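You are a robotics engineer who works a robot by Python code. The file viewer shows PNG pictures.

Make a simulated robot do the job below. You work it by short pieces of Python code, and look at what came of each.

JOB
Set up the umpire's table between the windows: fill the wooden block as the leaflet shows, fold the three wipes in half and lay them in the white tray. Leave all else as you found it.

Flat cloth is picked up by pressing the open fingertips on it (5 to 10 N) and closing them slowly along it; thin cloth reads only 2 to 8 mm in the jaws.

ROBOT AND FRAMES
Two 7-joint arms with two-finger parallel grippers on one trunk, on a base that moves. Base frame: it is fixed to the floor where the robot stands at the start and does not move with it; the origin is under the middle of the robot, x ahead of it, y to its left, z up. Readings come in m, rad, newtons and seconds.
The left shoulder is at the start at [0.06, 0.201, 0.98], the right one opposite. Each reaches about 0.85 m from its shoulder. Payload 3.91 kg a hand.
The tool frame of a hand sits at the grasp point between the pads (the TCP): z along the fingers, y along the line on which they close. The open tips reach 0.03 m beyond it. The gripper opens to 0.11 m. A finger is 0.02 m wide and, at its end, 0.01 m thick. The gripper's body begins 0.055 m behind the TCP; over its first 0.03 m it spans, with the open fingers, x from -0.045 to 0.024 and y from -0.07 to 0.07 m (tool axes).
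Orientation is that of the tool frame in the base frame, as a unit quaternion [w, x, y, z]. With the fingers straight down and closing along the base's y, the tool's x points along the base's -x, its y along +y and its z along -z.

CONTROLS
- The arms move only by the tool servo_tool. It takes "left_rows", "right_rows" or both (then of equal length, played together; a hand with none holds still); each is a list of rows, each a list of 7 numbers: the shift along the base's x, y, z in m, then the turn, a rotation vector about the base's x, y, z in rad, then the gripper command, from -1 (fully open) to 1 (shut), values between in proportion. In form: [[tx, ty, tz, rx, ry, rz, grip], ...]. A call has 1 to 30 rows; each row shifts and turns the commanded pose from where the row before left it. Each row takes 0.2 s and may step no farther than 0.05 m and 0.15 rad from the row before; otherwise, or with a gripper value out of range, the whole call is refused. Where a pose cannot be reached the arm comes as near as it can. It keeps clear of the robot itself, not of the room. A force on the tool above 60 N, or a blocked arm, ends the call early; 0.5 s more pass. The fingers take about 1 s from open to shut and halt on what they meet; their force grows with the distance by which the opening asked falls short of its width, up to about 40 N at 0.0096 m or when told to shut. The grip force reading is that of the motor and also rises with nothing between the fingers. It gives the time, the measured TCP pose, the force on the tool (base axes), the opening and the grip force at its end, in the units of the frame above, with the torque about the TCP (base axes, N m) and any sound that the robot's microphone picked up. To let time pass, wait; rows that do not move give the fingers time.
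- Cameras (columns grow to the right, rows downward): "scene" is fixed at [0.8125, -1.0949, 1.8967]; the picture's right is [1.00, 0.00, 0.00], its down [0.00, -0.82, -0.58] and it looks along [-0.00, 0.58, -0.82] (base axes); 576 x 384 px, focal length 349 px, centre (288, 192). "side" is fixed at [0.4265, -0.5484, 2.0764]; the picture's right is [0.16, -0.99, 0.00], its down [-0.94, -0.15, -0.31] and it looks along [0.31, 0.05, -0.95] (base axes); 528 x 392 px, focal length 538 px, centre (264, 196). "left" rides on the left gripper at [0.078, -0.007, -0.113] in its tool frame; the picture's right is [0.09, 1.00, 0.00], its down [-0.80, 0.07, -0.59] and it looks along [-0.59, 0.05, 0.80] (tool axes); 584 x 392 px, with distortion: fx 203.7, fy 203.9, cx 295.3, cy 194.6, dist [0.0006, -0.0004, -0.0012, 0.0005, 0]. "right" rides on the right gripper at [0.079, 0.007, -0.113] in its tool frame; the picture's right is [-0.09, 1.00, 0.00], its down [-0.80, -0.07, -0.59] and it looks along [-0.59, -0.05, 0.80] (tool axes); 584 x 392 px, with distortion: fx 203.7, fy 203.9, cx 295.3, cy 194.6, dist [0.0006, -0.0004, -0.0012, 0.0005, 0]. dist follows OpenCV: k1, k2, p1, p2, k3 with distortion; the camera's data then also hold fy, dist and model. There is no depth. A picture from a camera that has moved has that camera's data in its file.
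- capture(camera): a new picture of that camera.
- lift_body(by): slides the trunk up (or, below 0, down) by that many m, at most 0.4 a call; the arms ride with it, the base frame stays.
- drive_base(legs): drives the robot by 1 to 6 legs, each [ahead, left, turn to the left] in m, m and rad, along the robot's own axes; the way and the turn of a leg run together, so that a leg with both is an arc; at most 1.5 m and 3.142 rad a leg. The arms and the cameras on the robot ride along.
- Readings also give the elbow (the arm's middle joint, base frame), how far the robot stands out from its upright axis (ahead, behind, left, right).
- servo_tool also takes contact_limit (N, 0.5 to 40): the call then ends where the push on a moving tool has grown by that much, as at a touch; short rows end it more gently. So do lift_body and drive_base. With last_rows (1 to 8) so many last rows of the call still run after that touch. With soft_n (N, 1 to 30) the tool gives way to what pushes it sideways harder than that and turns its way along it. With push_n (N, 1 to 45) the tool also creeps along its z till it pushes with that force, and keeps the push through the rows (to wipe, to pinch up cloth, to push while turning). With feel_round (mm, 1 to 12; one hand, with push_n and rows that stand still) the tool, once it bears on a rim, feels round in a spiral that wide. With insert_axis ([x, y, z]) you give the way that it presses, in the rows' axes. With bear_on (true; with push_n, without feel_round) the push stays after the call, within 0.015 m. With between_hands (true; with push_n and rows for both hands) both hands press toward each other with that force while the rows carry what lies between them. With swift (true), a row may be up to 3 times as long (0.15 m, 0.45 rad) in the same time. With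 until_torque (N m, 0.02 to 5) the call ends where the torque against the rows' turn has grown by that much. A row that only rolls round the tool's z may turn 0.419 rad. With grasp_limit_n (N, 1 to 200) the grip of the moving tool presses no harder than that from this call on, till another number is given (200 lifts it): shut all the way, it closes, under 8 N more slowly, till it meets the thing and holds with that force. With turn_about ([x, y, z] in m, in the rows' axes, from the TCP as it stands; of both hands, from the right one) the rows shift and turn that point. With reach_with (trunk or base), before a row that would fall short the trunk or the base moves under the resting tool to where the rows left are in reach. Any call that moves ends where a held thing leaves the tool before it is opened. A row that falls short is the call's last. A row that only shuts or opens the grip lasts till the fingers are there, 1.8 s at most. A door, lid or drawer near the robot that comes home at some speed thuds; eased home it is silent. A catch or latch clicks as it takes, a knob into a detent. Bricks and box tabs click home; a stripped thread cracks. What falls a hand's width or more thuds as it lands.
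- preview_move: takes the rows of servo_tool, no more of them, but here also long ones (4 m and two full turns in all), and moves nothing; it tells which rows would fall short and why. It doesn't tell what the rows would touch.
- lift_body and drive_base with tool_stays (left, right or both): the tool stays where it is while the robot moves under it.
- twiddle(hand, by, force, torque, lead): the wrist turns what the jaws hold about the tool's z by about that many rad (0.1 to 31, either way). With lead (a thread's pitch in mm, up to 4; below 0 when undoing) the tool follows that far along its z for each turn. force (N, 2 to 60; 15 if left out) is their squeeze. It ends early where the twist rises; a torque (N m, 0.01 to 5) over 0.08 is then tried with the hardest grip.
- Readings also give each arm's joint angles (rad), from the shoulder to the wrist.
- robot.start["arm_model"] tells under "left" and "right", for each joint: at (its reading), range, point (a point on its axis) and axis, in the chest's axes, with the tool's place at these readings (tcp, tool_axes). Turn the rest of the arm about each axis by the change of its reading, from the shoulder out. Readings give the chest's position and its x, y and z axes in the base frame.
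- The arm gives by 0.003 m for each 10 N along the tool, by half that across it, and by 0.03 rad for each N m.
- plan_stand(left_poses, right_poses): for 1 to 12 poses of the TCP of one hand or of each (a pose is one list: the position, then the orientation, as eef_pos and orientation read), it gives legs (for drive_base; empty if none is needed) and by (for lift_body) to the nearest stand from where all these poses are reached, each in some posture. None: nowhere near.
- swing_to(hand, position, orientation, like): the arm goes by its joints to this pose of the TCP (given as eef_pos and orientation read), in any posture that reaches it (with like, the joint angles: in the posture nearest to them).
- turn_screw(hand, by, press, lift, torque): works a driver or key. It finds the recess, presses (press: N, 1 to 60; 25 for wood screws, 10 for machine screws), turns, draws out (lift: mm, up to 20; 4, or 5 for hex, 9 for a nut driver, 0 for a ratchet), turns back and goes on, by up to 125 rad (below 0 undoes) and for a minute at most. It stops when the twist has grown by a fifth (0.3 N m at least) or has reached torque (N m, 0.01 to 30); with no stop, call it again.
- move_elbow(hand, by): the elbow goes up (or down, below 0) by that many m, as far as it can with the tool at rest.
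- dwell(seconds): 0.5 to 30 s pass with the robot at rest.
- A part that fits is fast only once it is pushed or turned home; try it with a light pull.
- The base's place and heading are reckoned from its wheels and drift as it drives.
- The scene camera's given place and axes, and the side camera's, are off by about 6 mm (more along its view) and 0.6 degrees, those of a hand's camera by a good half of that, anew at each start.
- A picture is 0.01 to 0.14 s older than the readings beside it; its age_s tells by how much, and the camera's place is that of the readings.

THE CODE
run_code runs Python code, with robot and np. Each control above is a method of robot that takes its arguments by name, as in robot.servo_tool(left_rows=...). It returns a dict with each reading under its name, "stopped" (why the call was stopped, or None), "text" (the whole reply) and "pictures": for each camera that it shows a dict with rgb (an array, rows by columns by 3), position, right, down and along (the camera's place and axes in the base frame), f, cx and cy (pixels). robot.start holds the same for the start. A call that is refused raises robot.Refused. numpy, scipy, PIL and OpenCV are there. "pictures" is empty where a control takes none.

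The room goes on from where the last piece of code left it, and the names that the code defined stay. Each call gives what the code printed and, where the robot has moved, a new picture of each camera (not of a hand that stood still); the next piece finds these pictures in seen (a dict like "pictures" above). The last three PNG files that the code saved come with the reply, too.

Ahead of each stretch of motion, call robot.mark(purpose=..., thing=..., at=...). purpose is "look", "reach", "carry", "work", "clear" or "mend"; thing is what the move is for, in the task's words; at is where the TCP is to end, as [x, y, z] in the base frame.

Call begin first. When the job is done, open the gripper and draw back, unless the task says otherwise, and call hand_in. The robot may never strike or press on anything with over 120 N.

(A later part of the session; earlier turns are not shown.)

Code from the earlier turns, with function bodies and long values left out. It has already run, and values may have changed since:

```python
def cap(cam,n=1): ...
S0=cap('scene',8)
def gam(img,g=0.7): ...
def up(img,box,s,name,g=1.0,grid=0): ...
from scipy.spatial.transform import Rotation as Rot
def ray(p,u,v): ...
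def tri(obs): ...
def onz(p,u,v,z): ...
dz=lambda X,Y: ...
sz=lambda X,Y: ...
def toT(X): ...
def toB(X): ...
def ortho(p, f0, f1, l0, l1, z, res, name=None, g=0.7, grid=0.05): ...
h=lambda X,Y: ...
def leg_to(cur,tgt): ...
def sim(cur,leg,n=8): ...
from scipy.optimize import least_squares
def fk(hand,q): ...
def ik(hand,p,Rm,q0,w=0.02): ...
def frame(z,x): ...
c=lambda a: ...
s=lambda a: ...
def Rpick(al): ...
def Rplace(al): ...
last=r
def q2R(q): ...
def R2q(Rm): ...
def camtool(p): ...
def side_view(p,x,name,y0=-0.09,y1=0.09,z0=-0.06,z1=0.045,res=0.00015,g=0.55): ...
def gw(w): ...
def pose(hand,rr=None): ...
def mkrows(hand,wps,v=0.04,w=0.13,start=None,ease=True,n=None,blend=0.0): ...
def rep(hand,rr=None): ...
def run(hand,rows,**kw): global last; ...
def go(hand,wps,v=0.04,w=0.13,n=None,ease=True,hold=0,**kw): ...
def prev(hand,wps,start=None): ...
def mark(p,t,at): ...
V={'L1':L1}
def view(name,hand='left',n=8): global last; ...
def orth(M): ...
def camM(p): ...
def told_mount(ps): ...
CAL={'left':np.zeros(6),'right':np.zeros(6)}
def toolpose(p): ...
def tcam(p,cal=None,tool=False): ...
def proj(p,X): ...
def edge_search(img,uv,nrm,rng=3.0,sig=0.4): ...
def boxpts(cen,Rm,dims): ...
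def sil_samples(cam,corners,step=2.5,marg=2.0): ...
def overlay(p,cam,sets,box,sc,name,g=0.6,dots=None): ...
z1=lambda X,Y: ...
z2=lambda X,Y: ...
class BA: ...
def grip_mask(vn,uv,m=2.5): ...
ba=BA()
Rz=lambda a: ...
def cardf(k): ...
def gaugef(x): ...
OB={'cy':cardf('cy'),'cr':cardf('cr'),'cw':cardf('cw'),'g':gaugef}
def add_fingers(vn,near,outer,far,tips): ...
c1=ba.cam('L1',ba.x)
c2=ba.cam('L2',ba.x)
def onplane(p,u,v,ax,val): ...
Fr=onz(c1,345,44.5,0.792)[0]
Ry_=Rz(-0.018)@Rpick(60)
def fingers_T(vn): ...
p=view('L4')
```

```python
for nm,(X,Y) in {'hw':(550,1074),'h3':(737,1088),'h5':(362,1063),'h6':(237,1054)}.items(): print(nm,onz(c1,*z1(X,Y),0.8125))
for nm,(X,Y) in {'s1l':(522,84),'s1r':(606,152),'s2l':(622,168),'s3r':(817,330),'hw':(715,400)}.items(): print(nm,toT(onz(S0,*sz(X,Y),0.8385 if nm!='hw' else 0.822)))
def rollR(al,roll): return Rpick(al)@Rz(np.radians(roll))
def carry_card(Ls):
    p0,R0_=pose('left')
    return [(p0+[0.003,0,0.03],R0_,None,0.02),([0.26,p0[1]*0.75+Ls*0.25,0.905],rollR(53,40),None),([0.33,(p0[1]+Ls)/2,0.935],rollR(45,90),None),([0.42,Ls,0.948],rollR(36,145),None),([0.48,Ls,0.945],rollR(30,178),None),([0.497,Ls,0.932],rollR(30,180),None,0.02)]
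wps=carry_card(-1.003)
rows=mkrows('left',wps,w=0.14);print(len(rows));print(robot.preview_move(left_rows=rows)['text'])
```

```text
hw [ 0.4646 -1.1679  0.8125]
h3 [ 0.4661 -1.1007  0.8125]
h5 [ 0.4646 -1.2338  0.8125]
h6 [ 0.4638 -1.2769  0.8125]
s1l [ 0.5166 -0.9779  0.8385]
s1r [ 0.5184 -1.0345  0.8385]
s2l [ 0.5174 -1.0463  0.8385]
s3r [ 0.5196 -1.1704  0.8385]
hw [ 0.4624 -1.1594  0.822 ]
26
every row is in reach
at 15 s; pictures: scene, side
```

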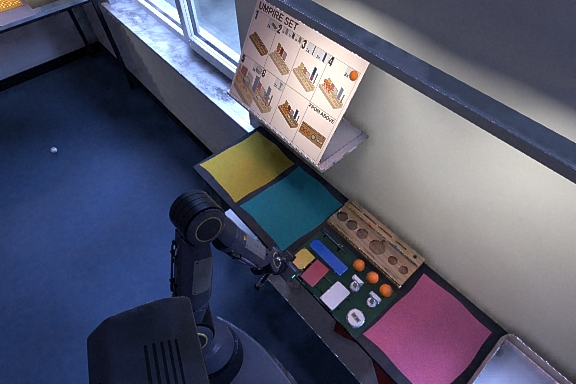

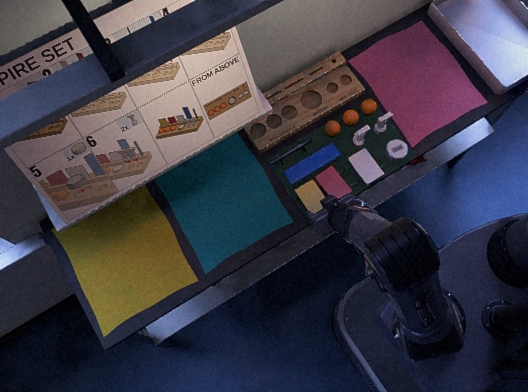

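```python
YB=-0.012
def carry_card(Ls,Fs=0.4955,zs=0.930):
    p0,R0_=pose('left');Y=Rz(YB)
    return [(p0+[0.003,0,0.03],R0_,None,0.02),([0.26,p0[1]*0.75+Ls*0.25,0.905],Y@rollR(53,40),None),([0.33,(p0[1]+Ls)/2,0.935],Y@rollR(45,90),None),([0.42,Ls,0.948],Y@rollR(36,145),None),([Fs-0.017,Ls,0.945],Y@rollR(30,178),None),([Fs,Ls,zs],Y@rollR(30,180),None,0.02)]
mark('carry','yellow card',[0.4955,-1.0145,0.93])
go('left',carry_card(-1.0145),w=0.14)
p=view('L5');up(p,(200,60,584,260),4,'a.png',0.6,20);up(p,(0,60,384,260),4,'b.png',0.6,20)
```

```text
left t 20.8 p [ 0.4957 -1.014   0.9299] z [ 0.8665 -0.0108 -0.499 ] x [0.4991 0.0005 0.8666] F [-0.4894 -0.1025 -0.1   ] Tq [ 0.0255  0.0442 -0.02  ] open 0.0542 gf 12.1 
   q [-0.19, 0.737, -0.222, 1.552, -2.58, 0.218, -0.712] elb [ 0.0779 -0.9643  1.23  ] chest [-0.204  -1.2105  0.9794] stop: None
    ["left joints allow a turn about the tool's z of: [2.618, -5.76]"]
at 21 s; pictures: scene, left, side, a.png, b.png
```

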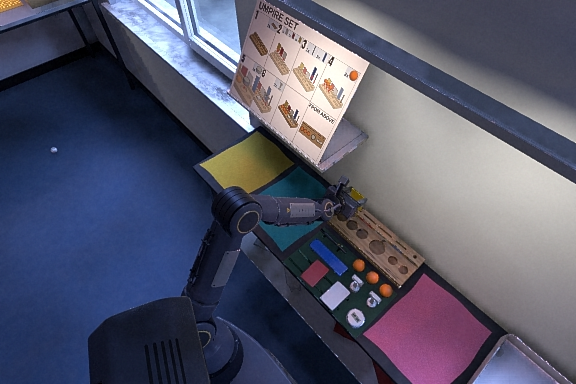

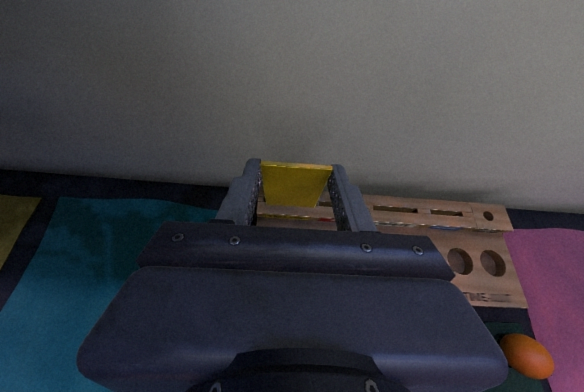

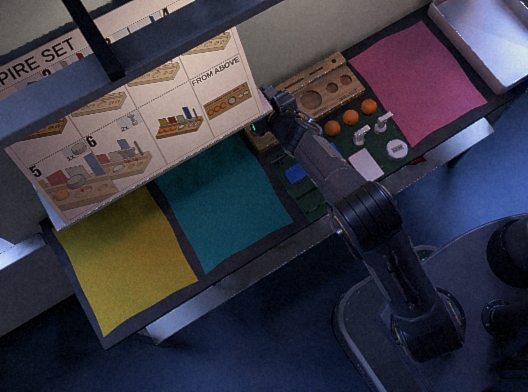

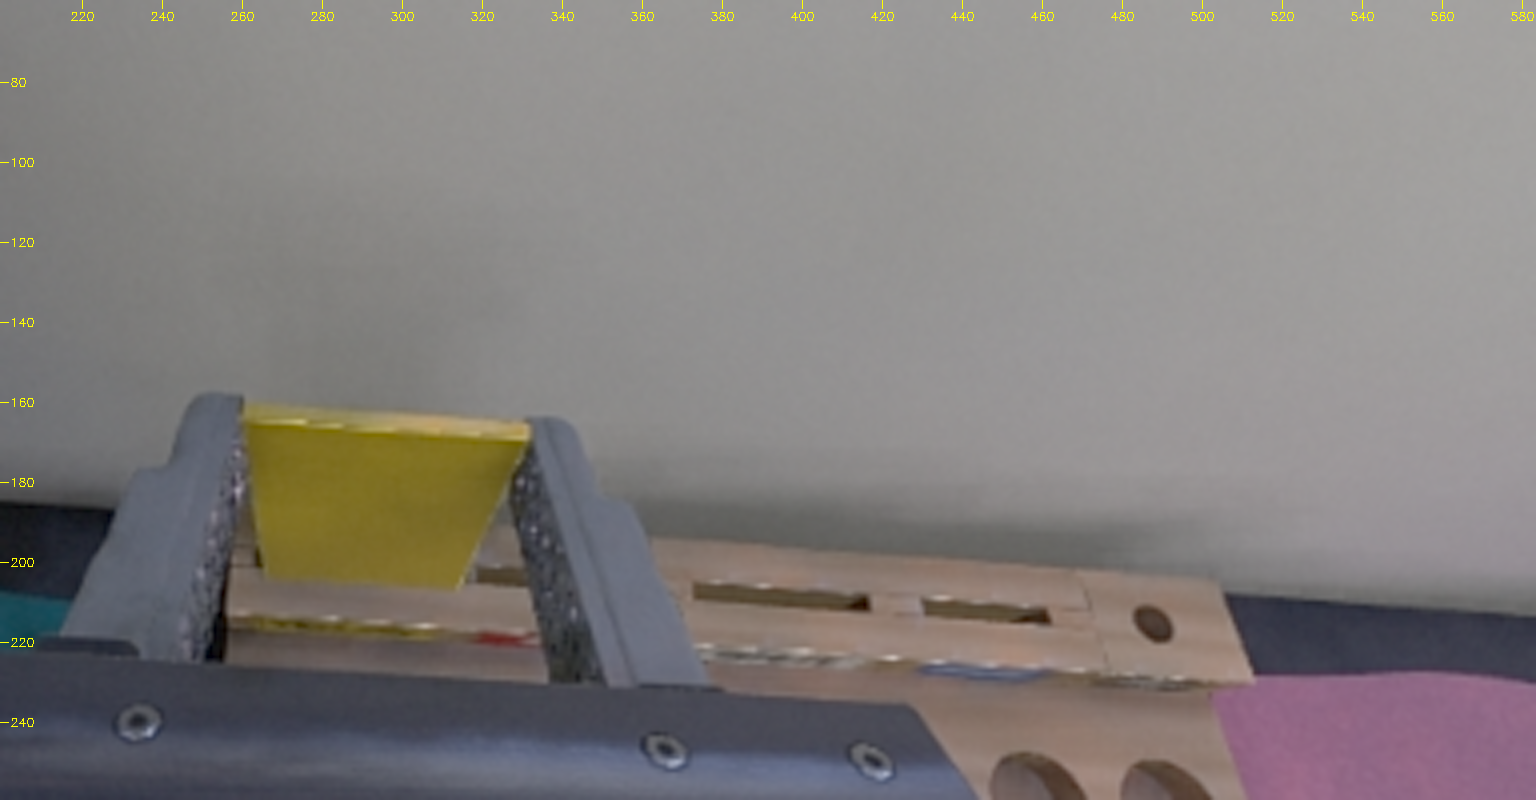

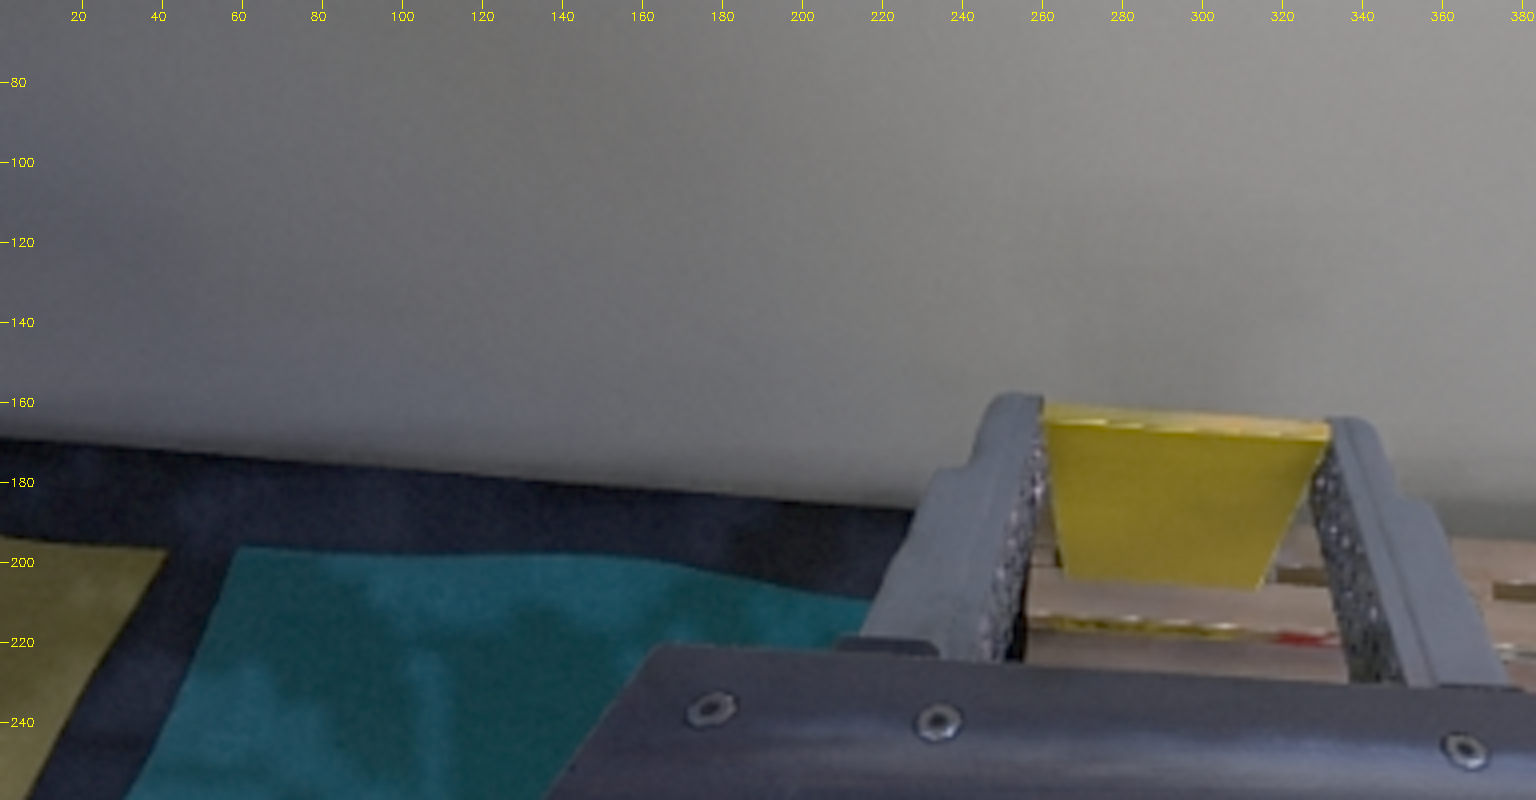

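```python
p=V['L5']
up(p,(245,150,345,230),14,'a.png',0.6,10)
up(p,(360,185,560,385),7,'b.png',0.6,10)
up(V['L2'],(145,190,325,235),9,'c.png',0.6,10)
```

```text
at 21 s; pictures: a.png, b.png, c.png
```

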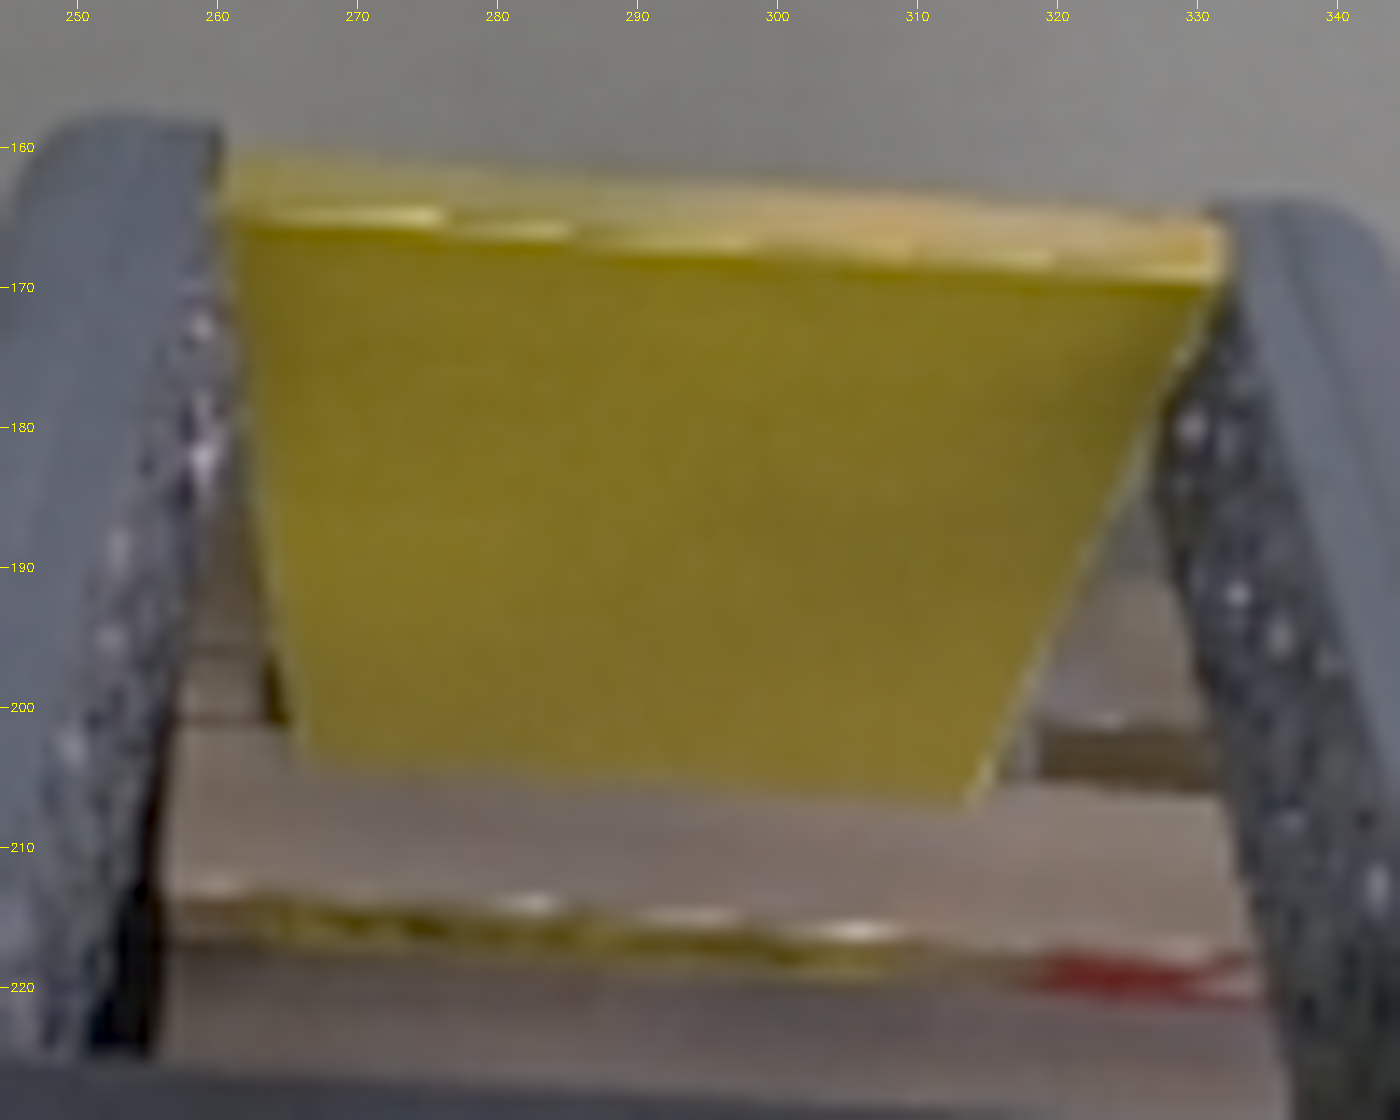

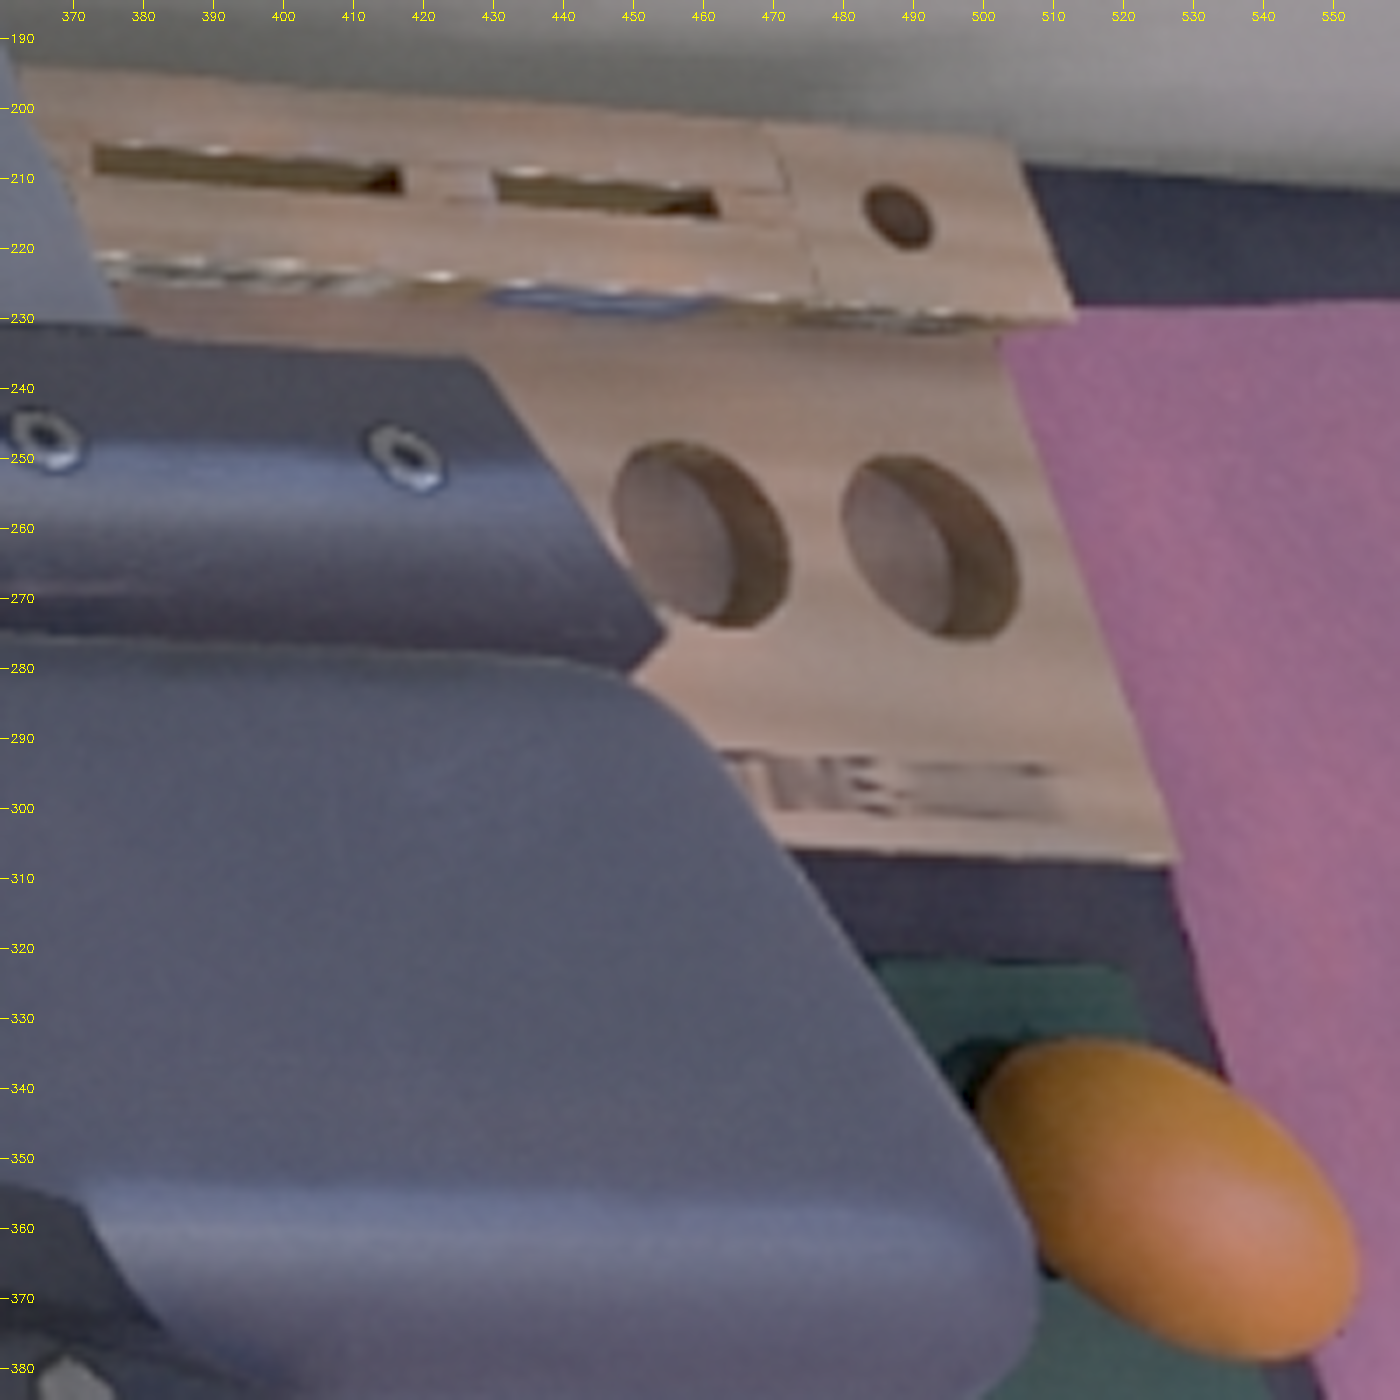

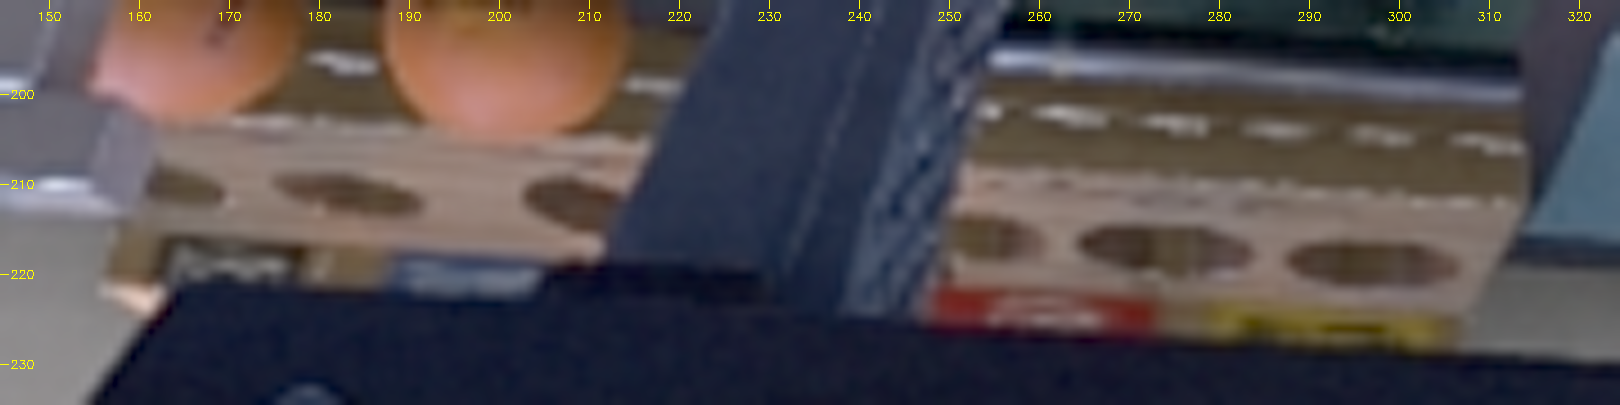

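```python
ba.par('dv_L5',np.zeros(6),[0.0005]*3+[0.0015]*3)
ba.par('blk',[0.4655,-1.168,-0.012,0.8125,0.830])
ba.par('hL',[0.1625,0.115,0.0675,0.0,-0.066,-0.109],[0.002,0.002,0.002,1e-5,0.002,0.002]);ba.par('hR',[0.020,0.0275,0.0155,0.0055],0.003)
ba.par('bd',[-0.045,0.04,0.073,-0.137,0.192],0.02) # front, ledge front, back, right, left
ba.par('sl',[0.056,0.006,0.1535,0.086,0.018,-0.051,0.057,0.042,-0.108],[0.01,0.003,0.01,0.01,0.01,0.01,0.003,0.003,0.01]) # F,w,L1..L4,len,len4,penL
def B(x,f,l,top):
    b=x['blk'];f=np.atleast_1d(f);l=np.atleast_1d(l);P_=np.stack([f,l,0*f],1)@Rz(b[2]).T;return P_+[b[0],b[1],b[3+top]]
def holef(i,th):
    if i==6: return lambda x:B(x,x['sl'][0]+x['hR'][3]*np.cos(th),x['sl'][8]+x['hR'][3]*np.sin(th),1)
    ri=[0,0,0,1,2,2][i];return lambda x:B(x,x['hR'][ri]*np.cos(th),x['hL'][i]+x['hR'][ri]*np.sin(th),0)
def add_curve(vn,name,ff,th,rng=2,minG=4,mask=None,tool=False,w=0.5,sig=0.3,gm=True):
    ba.drop(vn,name);cm=ba.cam(vn,ba.x,tool);uv=proj(cm,ff(th)(ba.x));d=proj(cm,ff(th+1e-3)(ba.x))-uv;d/=np.linalg.norm(d,axis=1)[:,None];N=np.stack([d[:,1],-d[:,0]],1)
    e,g,ok=edge_search(V[vn]['f32'],uv,N,rng);ok&=(g>minG)&(uv[:,0]>3)&(uv[:,0]<580)&(uv[:,1]>3)&(uv[:,1]<388)
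    if gm: ok&=~grip_mask(vn,uv)
    if mask is not None: ok&=~mask(uv)
    if ok.sum()>2: ba.terms.append(dict(v=vn,name=name,fn=ff(th[ok]),uv=e[ok],n=N[ok],sig=sig,w=w,tool=tool))
    return list(e[ok])
def add_pts(vn,name,fn,uv,sig=0.4,tool=False):
    ba.drop(vn,name);ba.terms.append(dict(v=vn,name=name,fn=fn,uv=np.array(uv,float),sig=sig,tool=tool))
def slotc(x,i):
    sl=x['sl'];ln=sl[7 if i==3 else 6]/2;return B(x,sl[0]+np.array([1,-1,-1,1])*sl[1]/2,sl[2+i]+np.array([1,1,-1,-1])*ln,1)
add_pts('L5','c',lambda x:np.vstack([B(x,x['bd'][1],x['bd'][3],1),B(x,x['bd'][2],x['bd'][3],1),B(x,x['bd'][0],x['bd'][3],0),B(x,x['bd'][1],x['bd'][3],0)]),[(513.2,230.0),(504.3,204.5),(528.3,307.8),(502,233)],0.5)
add_pts('L5','s',lambda x:np.vstack([slotc(x,2),slotc(x,3),slotc(x,0)[:2],slotc(x,1)[:2]]),[(372.6,204.9),(372.6,209.1),(417.2,212.3),(416.3,208.0),(430.0,209.0),(430.5,213.2),(462.3,215.5),(461.1,211.3),(263.3,196.3),(263.0,201.0),(318.7,201.0),(318.5,205.3)])
add_pts('L2','c',lambda x:np.vstack([B(x,x['bd'][1],x['bd'][3],1),B(x,x['bd'][0],x['bd'][4],0)]),[(155.7,221.3),(314,212.3)],0.5)
add_pts('L1','c',lambda x:B(x,x['bd'][0],x['bd'][4],0),[(413.3,200.2)],0.5)
add_pts('L5','hc',lambda x:np.vstack([B(x,0.,x['hL'][4],0),B(x,0.,x['hL'][5],0),B(x,x['sl'][0],x['sl'][8],1)]),[(459.7,261),(492.5,262.8),(487.9,215.5)],0.7)
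add_pts('L1','hc',lambda x:B(x,np.zeros(4),x['hL'][2:],0),[z1(737,1088),z1(550,1074),z1(362,1063),z1(237,1054)],0.8)
ba.solve(verbose=False)
th=np.arange(0,2*np.pi,0.25)
def tq(t): return np.asarray(t)[:,None]
for it,rg in enumerate((2,1.5)):
    dots={'L1':[],'L2':[],'L5':[]}
    for vn,hs in {'L1':[1,2,3,4,5],'L2':[0,1,4],'L5':[4,5,6]}.items():
        for i in hs: dots[vn]+=add_curve(vn,'h%d'%i,lambda t,i=i:holef(i,t),th,rg)
    for k,f in OB.items(): ba.add_sil('L3',k,f,1.5)
    ba.solve(verbose=it==1);CAL['left']=ba.x['cal_left']
def blocksets(x): return [(holef(i,np.arange(0,6.3,0.1))(x),False) for i in range(7)]+[(slotc(x,i),False) for i in range(4)]
overlay(V['L5'],ba.cam('L5',ba.x),blocksets(ba.x),(250,180,530,290),5,'a.png',dots=dots['L5'])
overlay(V['L1'],ba.cam('L1',ba.x),blocksets(ba.x),(210,180,420,240),7,'b.png',dots=dots['L1'])
for i in range(4): print('slot',i,slotc(ba.x,i).mean(0))
```

```text
cal_left [ 0.004   0.     -0.0028 -0.0025  0.0005  0.0005] +- [0.3231 0.2311 1.0313 1.1114 1.8204 1.5217]
fs [-0.0001] +- [1.8385]
dv_L1 [ 0.0001  0.0002  0.0002  0.0006 -0.0003  0.0004] +- [0.4375 0.3785 0.3992 1.2296 1.359  1.0645]
dv_L2 [ 0.     -0.     -0.     -0.0004  0.0003 -0.0003] +- [0.3536 0.3325 0.3455 1.0675 1.1937 1.1407]
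cdim [0.0545 0.0843 0.0005] +- [0.1641 0.2177 0.1727]
ztop [0.7959] +- [0.9263]
cy [ 0.2472 -1.0182 -0.0151] +- [0.6233 0.3397 3.3565]
cr [ 0.2497 -1.0832  0.0366] +- [0.5847 0.3183 3.5312]
cw [ 0.2454 -1.1819 -0.0104] +- [0.5663 0.3737 3.2198]
g [ 0.326  -1.0716 -0.0122  0.7956] +- [0.6215 0.3721 3.0015 0.943 ]
gdim [0.152  0.0395 0.0008] +- [0.4859 0.2857 0.2589]
fin [0.0087 0.0294 0.0098 0.0007] +- [0.1713 0.9528 0.2066 0.1766]
dv_L3 [ 0.0001 -0.     -0.0002 -0.0002  0.0005 -0.0001] +- [0.3717 0.3385 0.3548 1.0631 1.2346 1.2541]
dv_L5 [-0.0002 -0.0002  0.0001 -0.0005  0.0006  0.    ] +- [0.4757 0.4765 0.4735 1.3805 1.4707 1.3679]
blk [ 0.4711 -1.1668 -0.0129  0.8083  0.8234] +- [0.7948 0.58   2.2338 1.0826 1.2294]
hL [ 0.1641  0.1161  0.069  -0.     -0.0669 -0.1109] +- [0.7918 0.5833 0.5205 0.01   0.4834 0.5306]
hR [0.0209 0.0288 0.0162 0.0066] +- [0.2516 0.3326 0.1763 0.1743]
bd [-0.0499  0.04    0.0753 -0.1383  0.1914] +- [0.5696 0.5874 0.8355 0.8035 0.8573]
sl [ 0.0579  0.0058  0.1565  0.0871  0.0175 -0.0515  0.0585  0.0429 -0.1093] +- [0.4527 0.3209 0.8335 0.7453 0.6853 0.8106 0.5912 0.5873 0.9403]
{'L1:near0': (2, 0.06), 'L1:outer0': (2, 0.08), 'L1:far0': (2, 0.31), 'L1:tip0': (1, 0.43), 'L1:near1': (2, 0.06), 'L1:outer1': (2, 0.11), 'L1:far1': (2, 0.12), 'L1:tip1': (1, 0.06), 'L2:near0': (2, 0.07), 'L2:outer0': (2, 0.09), 'L2:far0': (2, 0.14), 'L2:tip0': (1, 0.24), 'L2:near1': (2, 0.1), 'L2:outer1': (2, 0.16), 'L2:far1': (2, 0.22), 'L2:tip1': (1, 0.48), 'L1:cy': (98, 0.08), 'L1:cr': (97, 0.1), 'L1:cw': (100, 0.09), 'L1:g': (99, 0.1), 'L2:cy': (75, 0.1), 'L2:cr': (69, 0.11), 'L2:cw': (98, 0.08), 'L2:g': (68, 0.09), 'L5:c': (8, 0.24), 'L5:s': (24, 0.11), 'L2:c': (4, 0.14), 'L1:c': (2, 0.43), 'L5:hc': (6, 0.18), 'L1:hc': (8, 0.22), 'L1:h1': (10, 0.14), 'L1:h2': (18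, 0.16), 'L1:h3': (16, 0.1), 'L1:h4': (20, 0.1), 'L1:h5': (20, 0.05), 'L2:h0': (16, 0.18), 'L2:h1': (16, 0.12), 'L2:h4': (19, 0.07), 'L5:h5': (13, 0.01), 'L5:h6': (26, 0.09), 'L3:cy': (70, 0.1), 'L3:cr': (46, 0.1), 'L3:cw': (104, 0.1), 'L3:g': (62, 0.1)}
slot 0 [ 0.531  -1.0111  0.8234]
slot 1 [ 0.5301 -1.0804  0.8234]
slot 2 [ 0.5292 -1.1501  0.8234]
slot 3 [ 0.5283 -1.219   0.8234]
at 21 s; pictures: a.png, b.png
```

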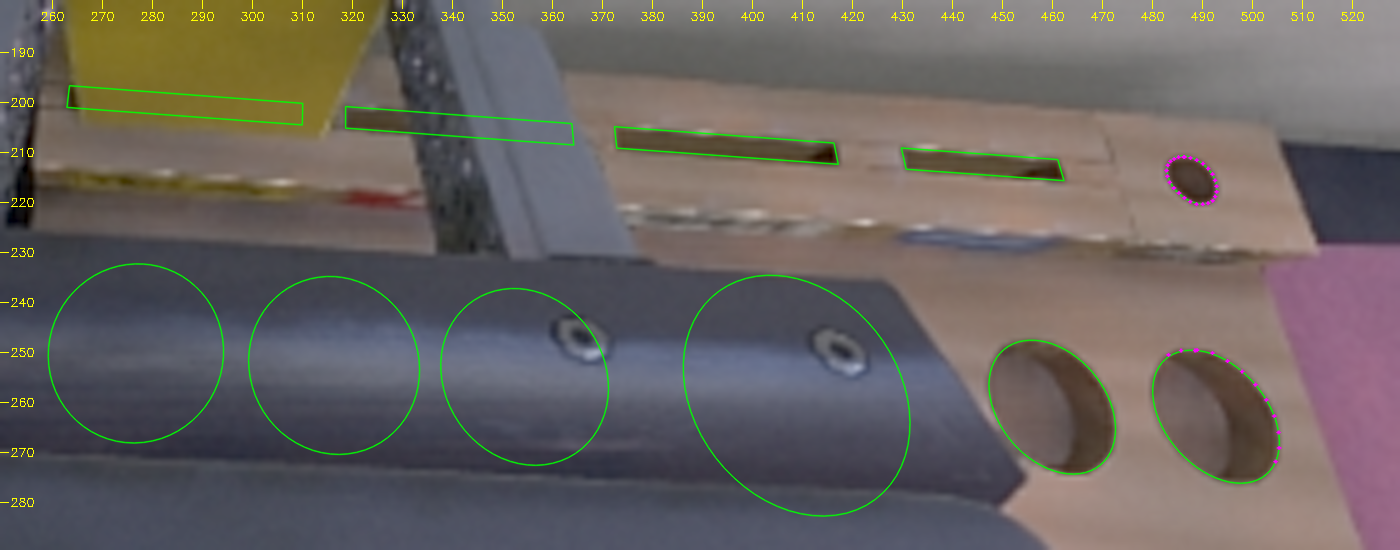

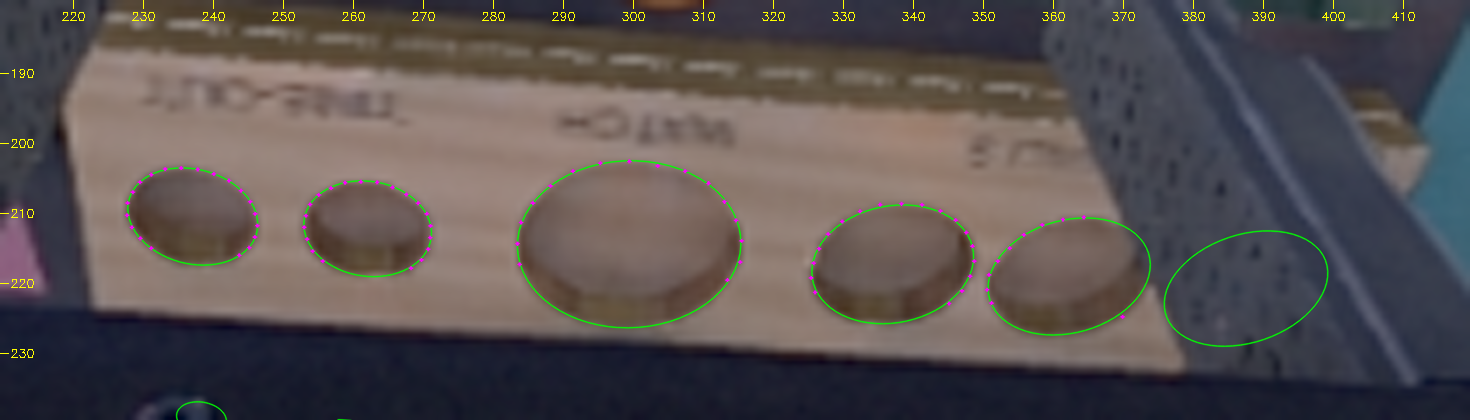

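```python
def fit_plate(vn,dims,c0,R0_,sigp=(0.0015,0.03),rngs=(2.5,1.5),name='a.png',skip=(),box=(235,140,355,235),sc=10):
    """plate in tool frame: face towards camera; axes: x=long(insertion dir), y=width, z=face normal; c0 = centre of that face"""
    p=V[vn];cm=tcam(p,tool=True);x=np.zeros(6)
    loc=np.array([[1,1,0],[1,-1,0],[-1,-1,0],[-1,1,0]])*np.array([dims[0],dims[1],0])/2
    grip=np.array([-dims[0]/2+0.01,0,0])
    def C(x): return c0+R0_@grip+x[:3]+(loc-grip)@(Rot.from_rotvec(x[3:]).as_matrix()@R0_).T
    for rg in rngs:
        Cc=C(x);uvc=proj(cm,Cc);A=[];Bb=[];T=[];N=[]
        for a in range(4):
            if a in skip: continue
            b=(a+1)%4;Ln=np.linalg.norm(uvc[b]-uvc[a]);d=(uvc[b]-uvc[a])/Ln
            for t in np.arange(2,Ln-2,1.5)/Ln:A.append(a);Bb.append(b);T.append([t]);N.append([d[1],-d[0]])
        A,Bb,T,N=map(np.array,(A,Bb,T,N));uv=proj(cm,Cc[A]*(1-T)+Cc[Bb]*T)
        e,g,ok=edge_search(p['f32'],uv,N,rg);ok&=(g>3)&(uv[:,1]<223+(uv[:,0]-245)*0.065)
        def f(x):
            Cc=C(x);r_=((proj(cm,Cc[A]*(1-T)+Cc[Bb]*T)-e)*N).sum(1)[ok]/0.3
            return np.r_[0.4*np.sign(r_)*np.sqrt(2.25*np.log1p((r_/1.5)**2)),x[:3]/sigp[0],x[3:]/sigp[1]]
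        x=least_squares(f,x,x_scale=0.001).x
    if name: overlay(p,cm,[(C(x),False)],box,sc,name,dots=e[ok])
    print('fit',x);return C(x).mean(0),Rot.from_rotvec(x[3:]).as_matrix()@R0_
def in_tool(vn,cen,Rm):
    t,Rt=toolpose(V[vn]);return Rt.T@(np.array(cen)-t),Rt.T@Rm
def tool_for(cT,RTt,cen,Rm):
    Rt=Rm@RTt.T;return np.array(cen)-Rt@cT,Rt
def card_goal(cT,RTt,slot,zb,length=0.0843,thick=0.003):
    Rm=Rz(ba.x['blk'][2])@np.array([[0,0,-1],[0,-1,0],[-1,0,0]]).T
    sc_=slotc(ba.x,slot).mean(0);cen=np.array([sc_[0],sc_[1],zb+length/2])+Rm[:,2]*thick/2
    return tool_for(cT,RTt,cen,Rm)
k='cy';c0,R0_=in_tool('L4',[*ba.x[k][:2],ba.x['ztop'][0]],Rz(ba.x[k][2]))
cT,RTt=fit_plate('L5',(0.0843,0.0545),c0,R0_)
t,Rt=toolpose(V['L5']);print('card now',t+Rt@cT,'\n',Rt@RTt)
pg,Rg=card_goal(cT,RTt,0,0.8275);print(pg,Rg,Rot.from_matrix(Rg@Rt.T).as_rotvec())
```

```text
fit [-0.0011 -0.0004 -0.0012  0.0131  0.0153  0.0011]
card now [ 0.5168 -1.0142  0.8863] 
 [[ 0.0096  0.0034 -0.9999]
 [-0.0066 -1.     -0.0035]
 [-0.9999  0.0066 -0.0096]]
[ 0.5088 -1.0107  0.9135] [[ 0.5096 -0.0242  0.8601]
 [-0.0132 -0.9997 -0.0203]
 [ 0.8603 -0.001  -0.5098]] [ 0.0067  0.0096 -0.0164]
at 21 s; pictures: a.png
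```

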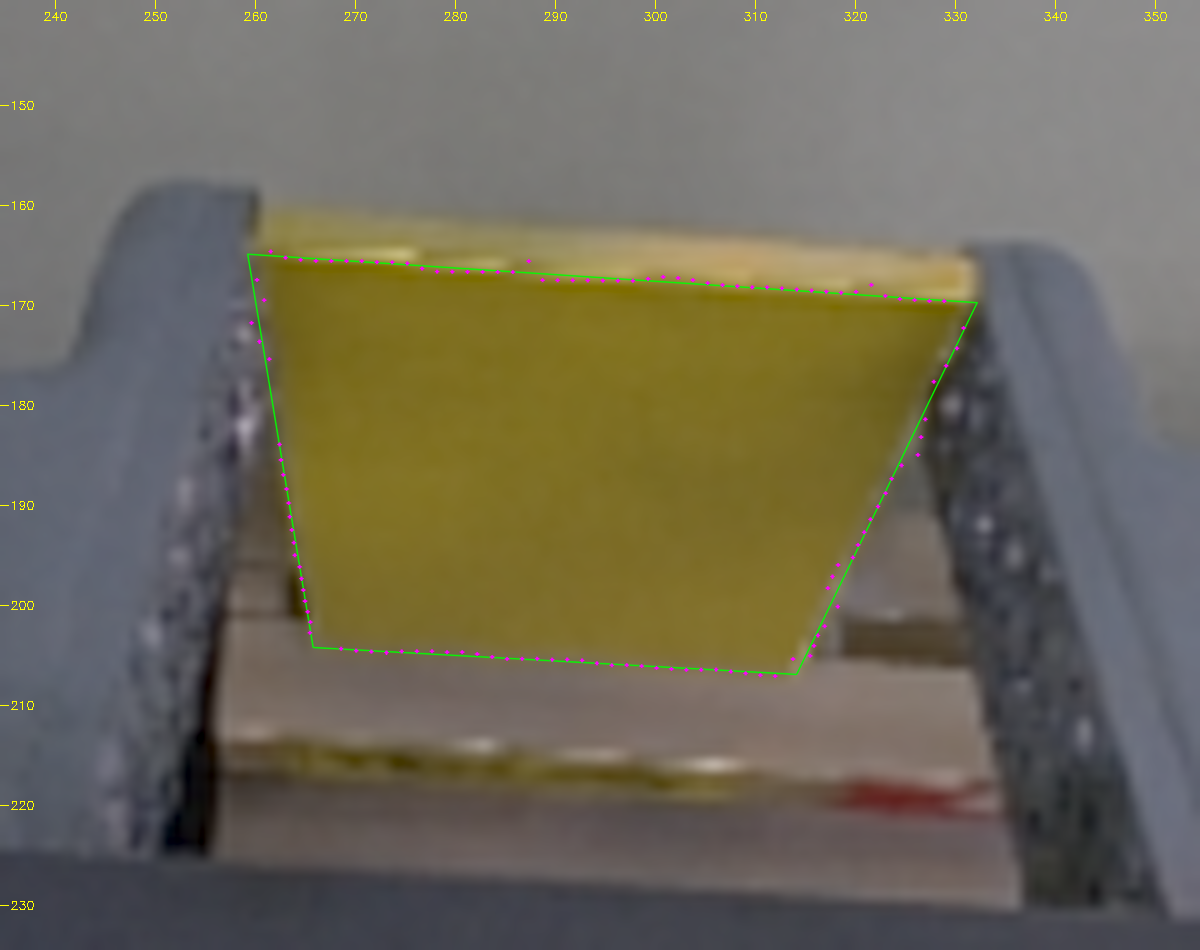

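```python
mark('carry','yellow card',pg-[0,0,0.03])
go('left',[(pg,Rg,None)],v=0.007)
def held_overlay(vn,cT,RTt,dims,name,extra=[],box=(235,150,355,235),sc=11):
    t,Rt=toolpose(V[vn]);loc=np.array([[1,1,0],[1,-1,0],[-1,-1,0],[-1,1,0]])*np.array([dims[0],dims[1],0])/2
    C=t+(cT+loc@RTt.T)@Rt.T;print('lower corners',C[:2])
    overlay(V[vn],tcam(V[vn]),blocksets(ba.x)+[(C,False)],box,sc,name)
p=view('L6');held_overlay('L6',cT,RTt,(0.0843,0.0545),'a.png');up(p,(235,150,355,235),11,'b.png',0.6,10)
```

```text
left t 22.2 p [ 0.5089 -1.0103  0.9125] z [ 0.8607 -0.0227 -0.5087] x [ 0.5085 -0.0148  0.861 ] F [-0.3665  0.1889 -0.2   ] Tq [ 0.0189  0.0367 -0.04  ] open 0.0542 gf 12.0 
   q [-0.098, 0.784, -0.126, 1.494, -2.553, 0.215, -0.813] elb [ 0.0932 -0.9499  1.213 ] chest [-0.2038 -1.2105  0.9795] stop: None
    ["left joints allow a turn about the tool's z of: [2.618, -5.76]"]
lower corners [[ 0.529  -1.0379  0.8265]
 [ 0.53   -0.9834  0.8265]]
at 22 s; pictures: scene, left, side, a.png, b.png
```

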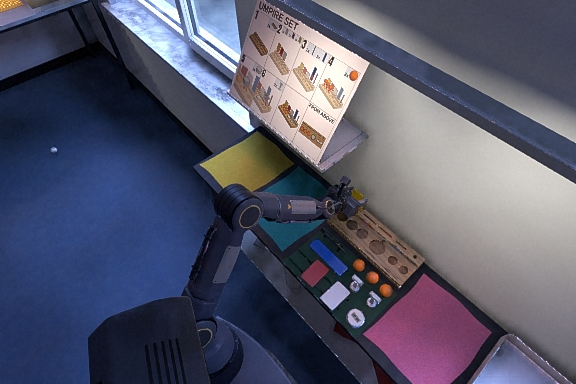

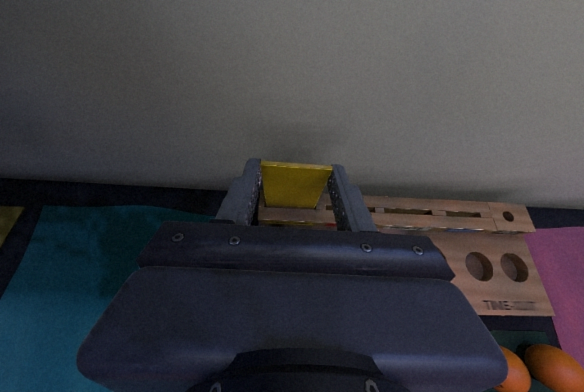

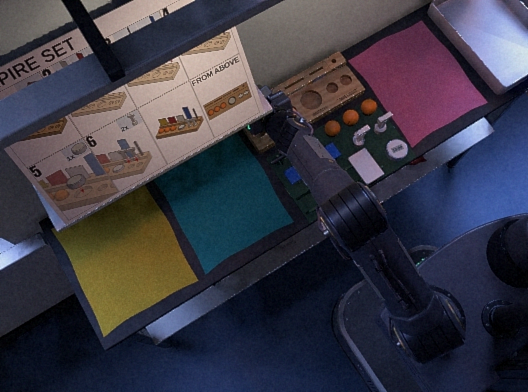

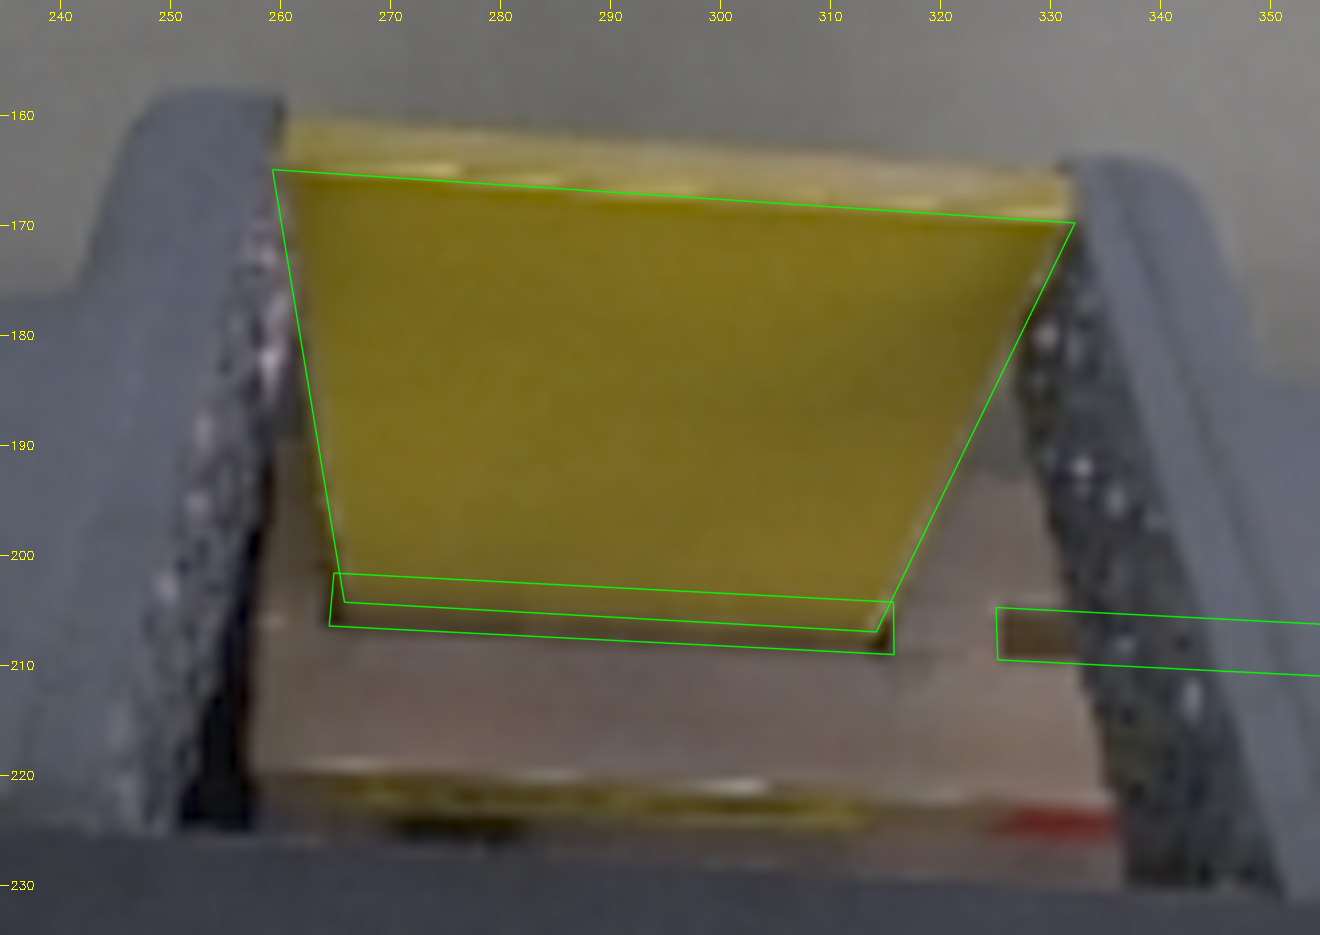

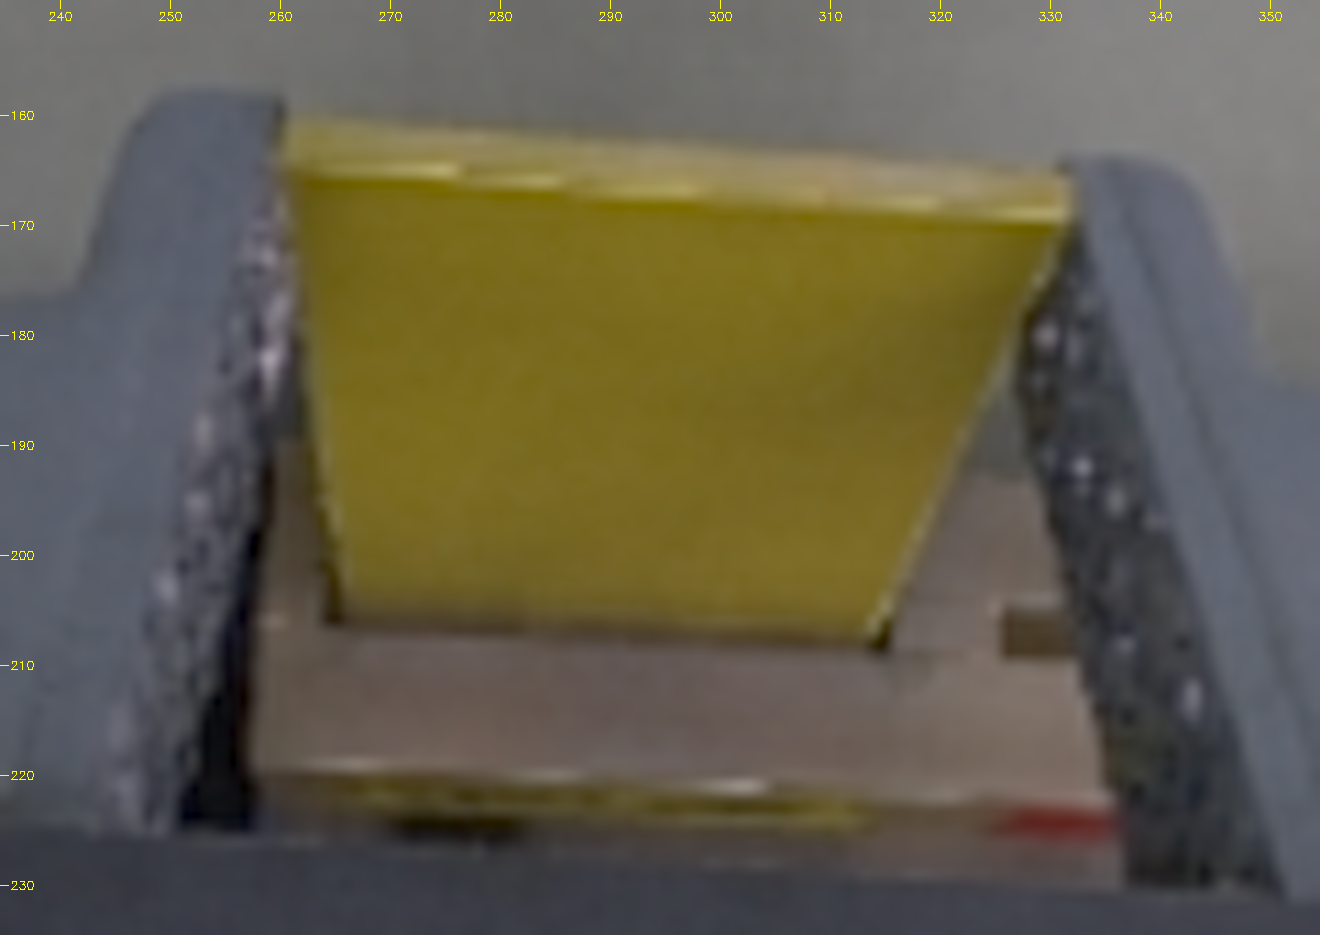

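```python
p0,_=pose('left')
run('left',[[0,0,-0.004,0,0,0,1.0]]*10,contact_limit=2.5)
p=view('L7',n=4);held_overlay('L7',cT,RTt,(0.0843,0.0545),'a.png')
```

```text
left t 24.7 p [ 0.5091 -1.0105  0.8816] z [ 0.8605 -0.0253 -0.5089] x [ 0.5087 -0.0155  0.8608] F [-0.3483 -0.0934 -0.2   ] Tq [ 0.0301 -0.0264 -0.02  ] open 0.0542 gf 12.0 
   q [-0.014, 0.84, -0.03, 1.501, -2.637, 0.288, -0.787] elb [ 0.1073 -0.9355  1.193 ] chest [-0.2038 -1.2105  0.9795] stop: stopped in row 10 (left hand): the force on the tool changed by as much as was asked; the commanded pose now lies on the row's line, as far along as the tool got
    ["left joints allow a turn about the tool's z of: [2.443, -5.76]", "stopped in row 10 (left hand): the force on the tool changed by as much as was asked; the commanded pose now lies on the row's line, as far along as the tool got"]
lower corners [[ 0.5292 -1.0381  0.7956]
 [ 0.5302 -0.9836  0.7956]]
at 25 s; pictures: scene, left, side, a.png
```

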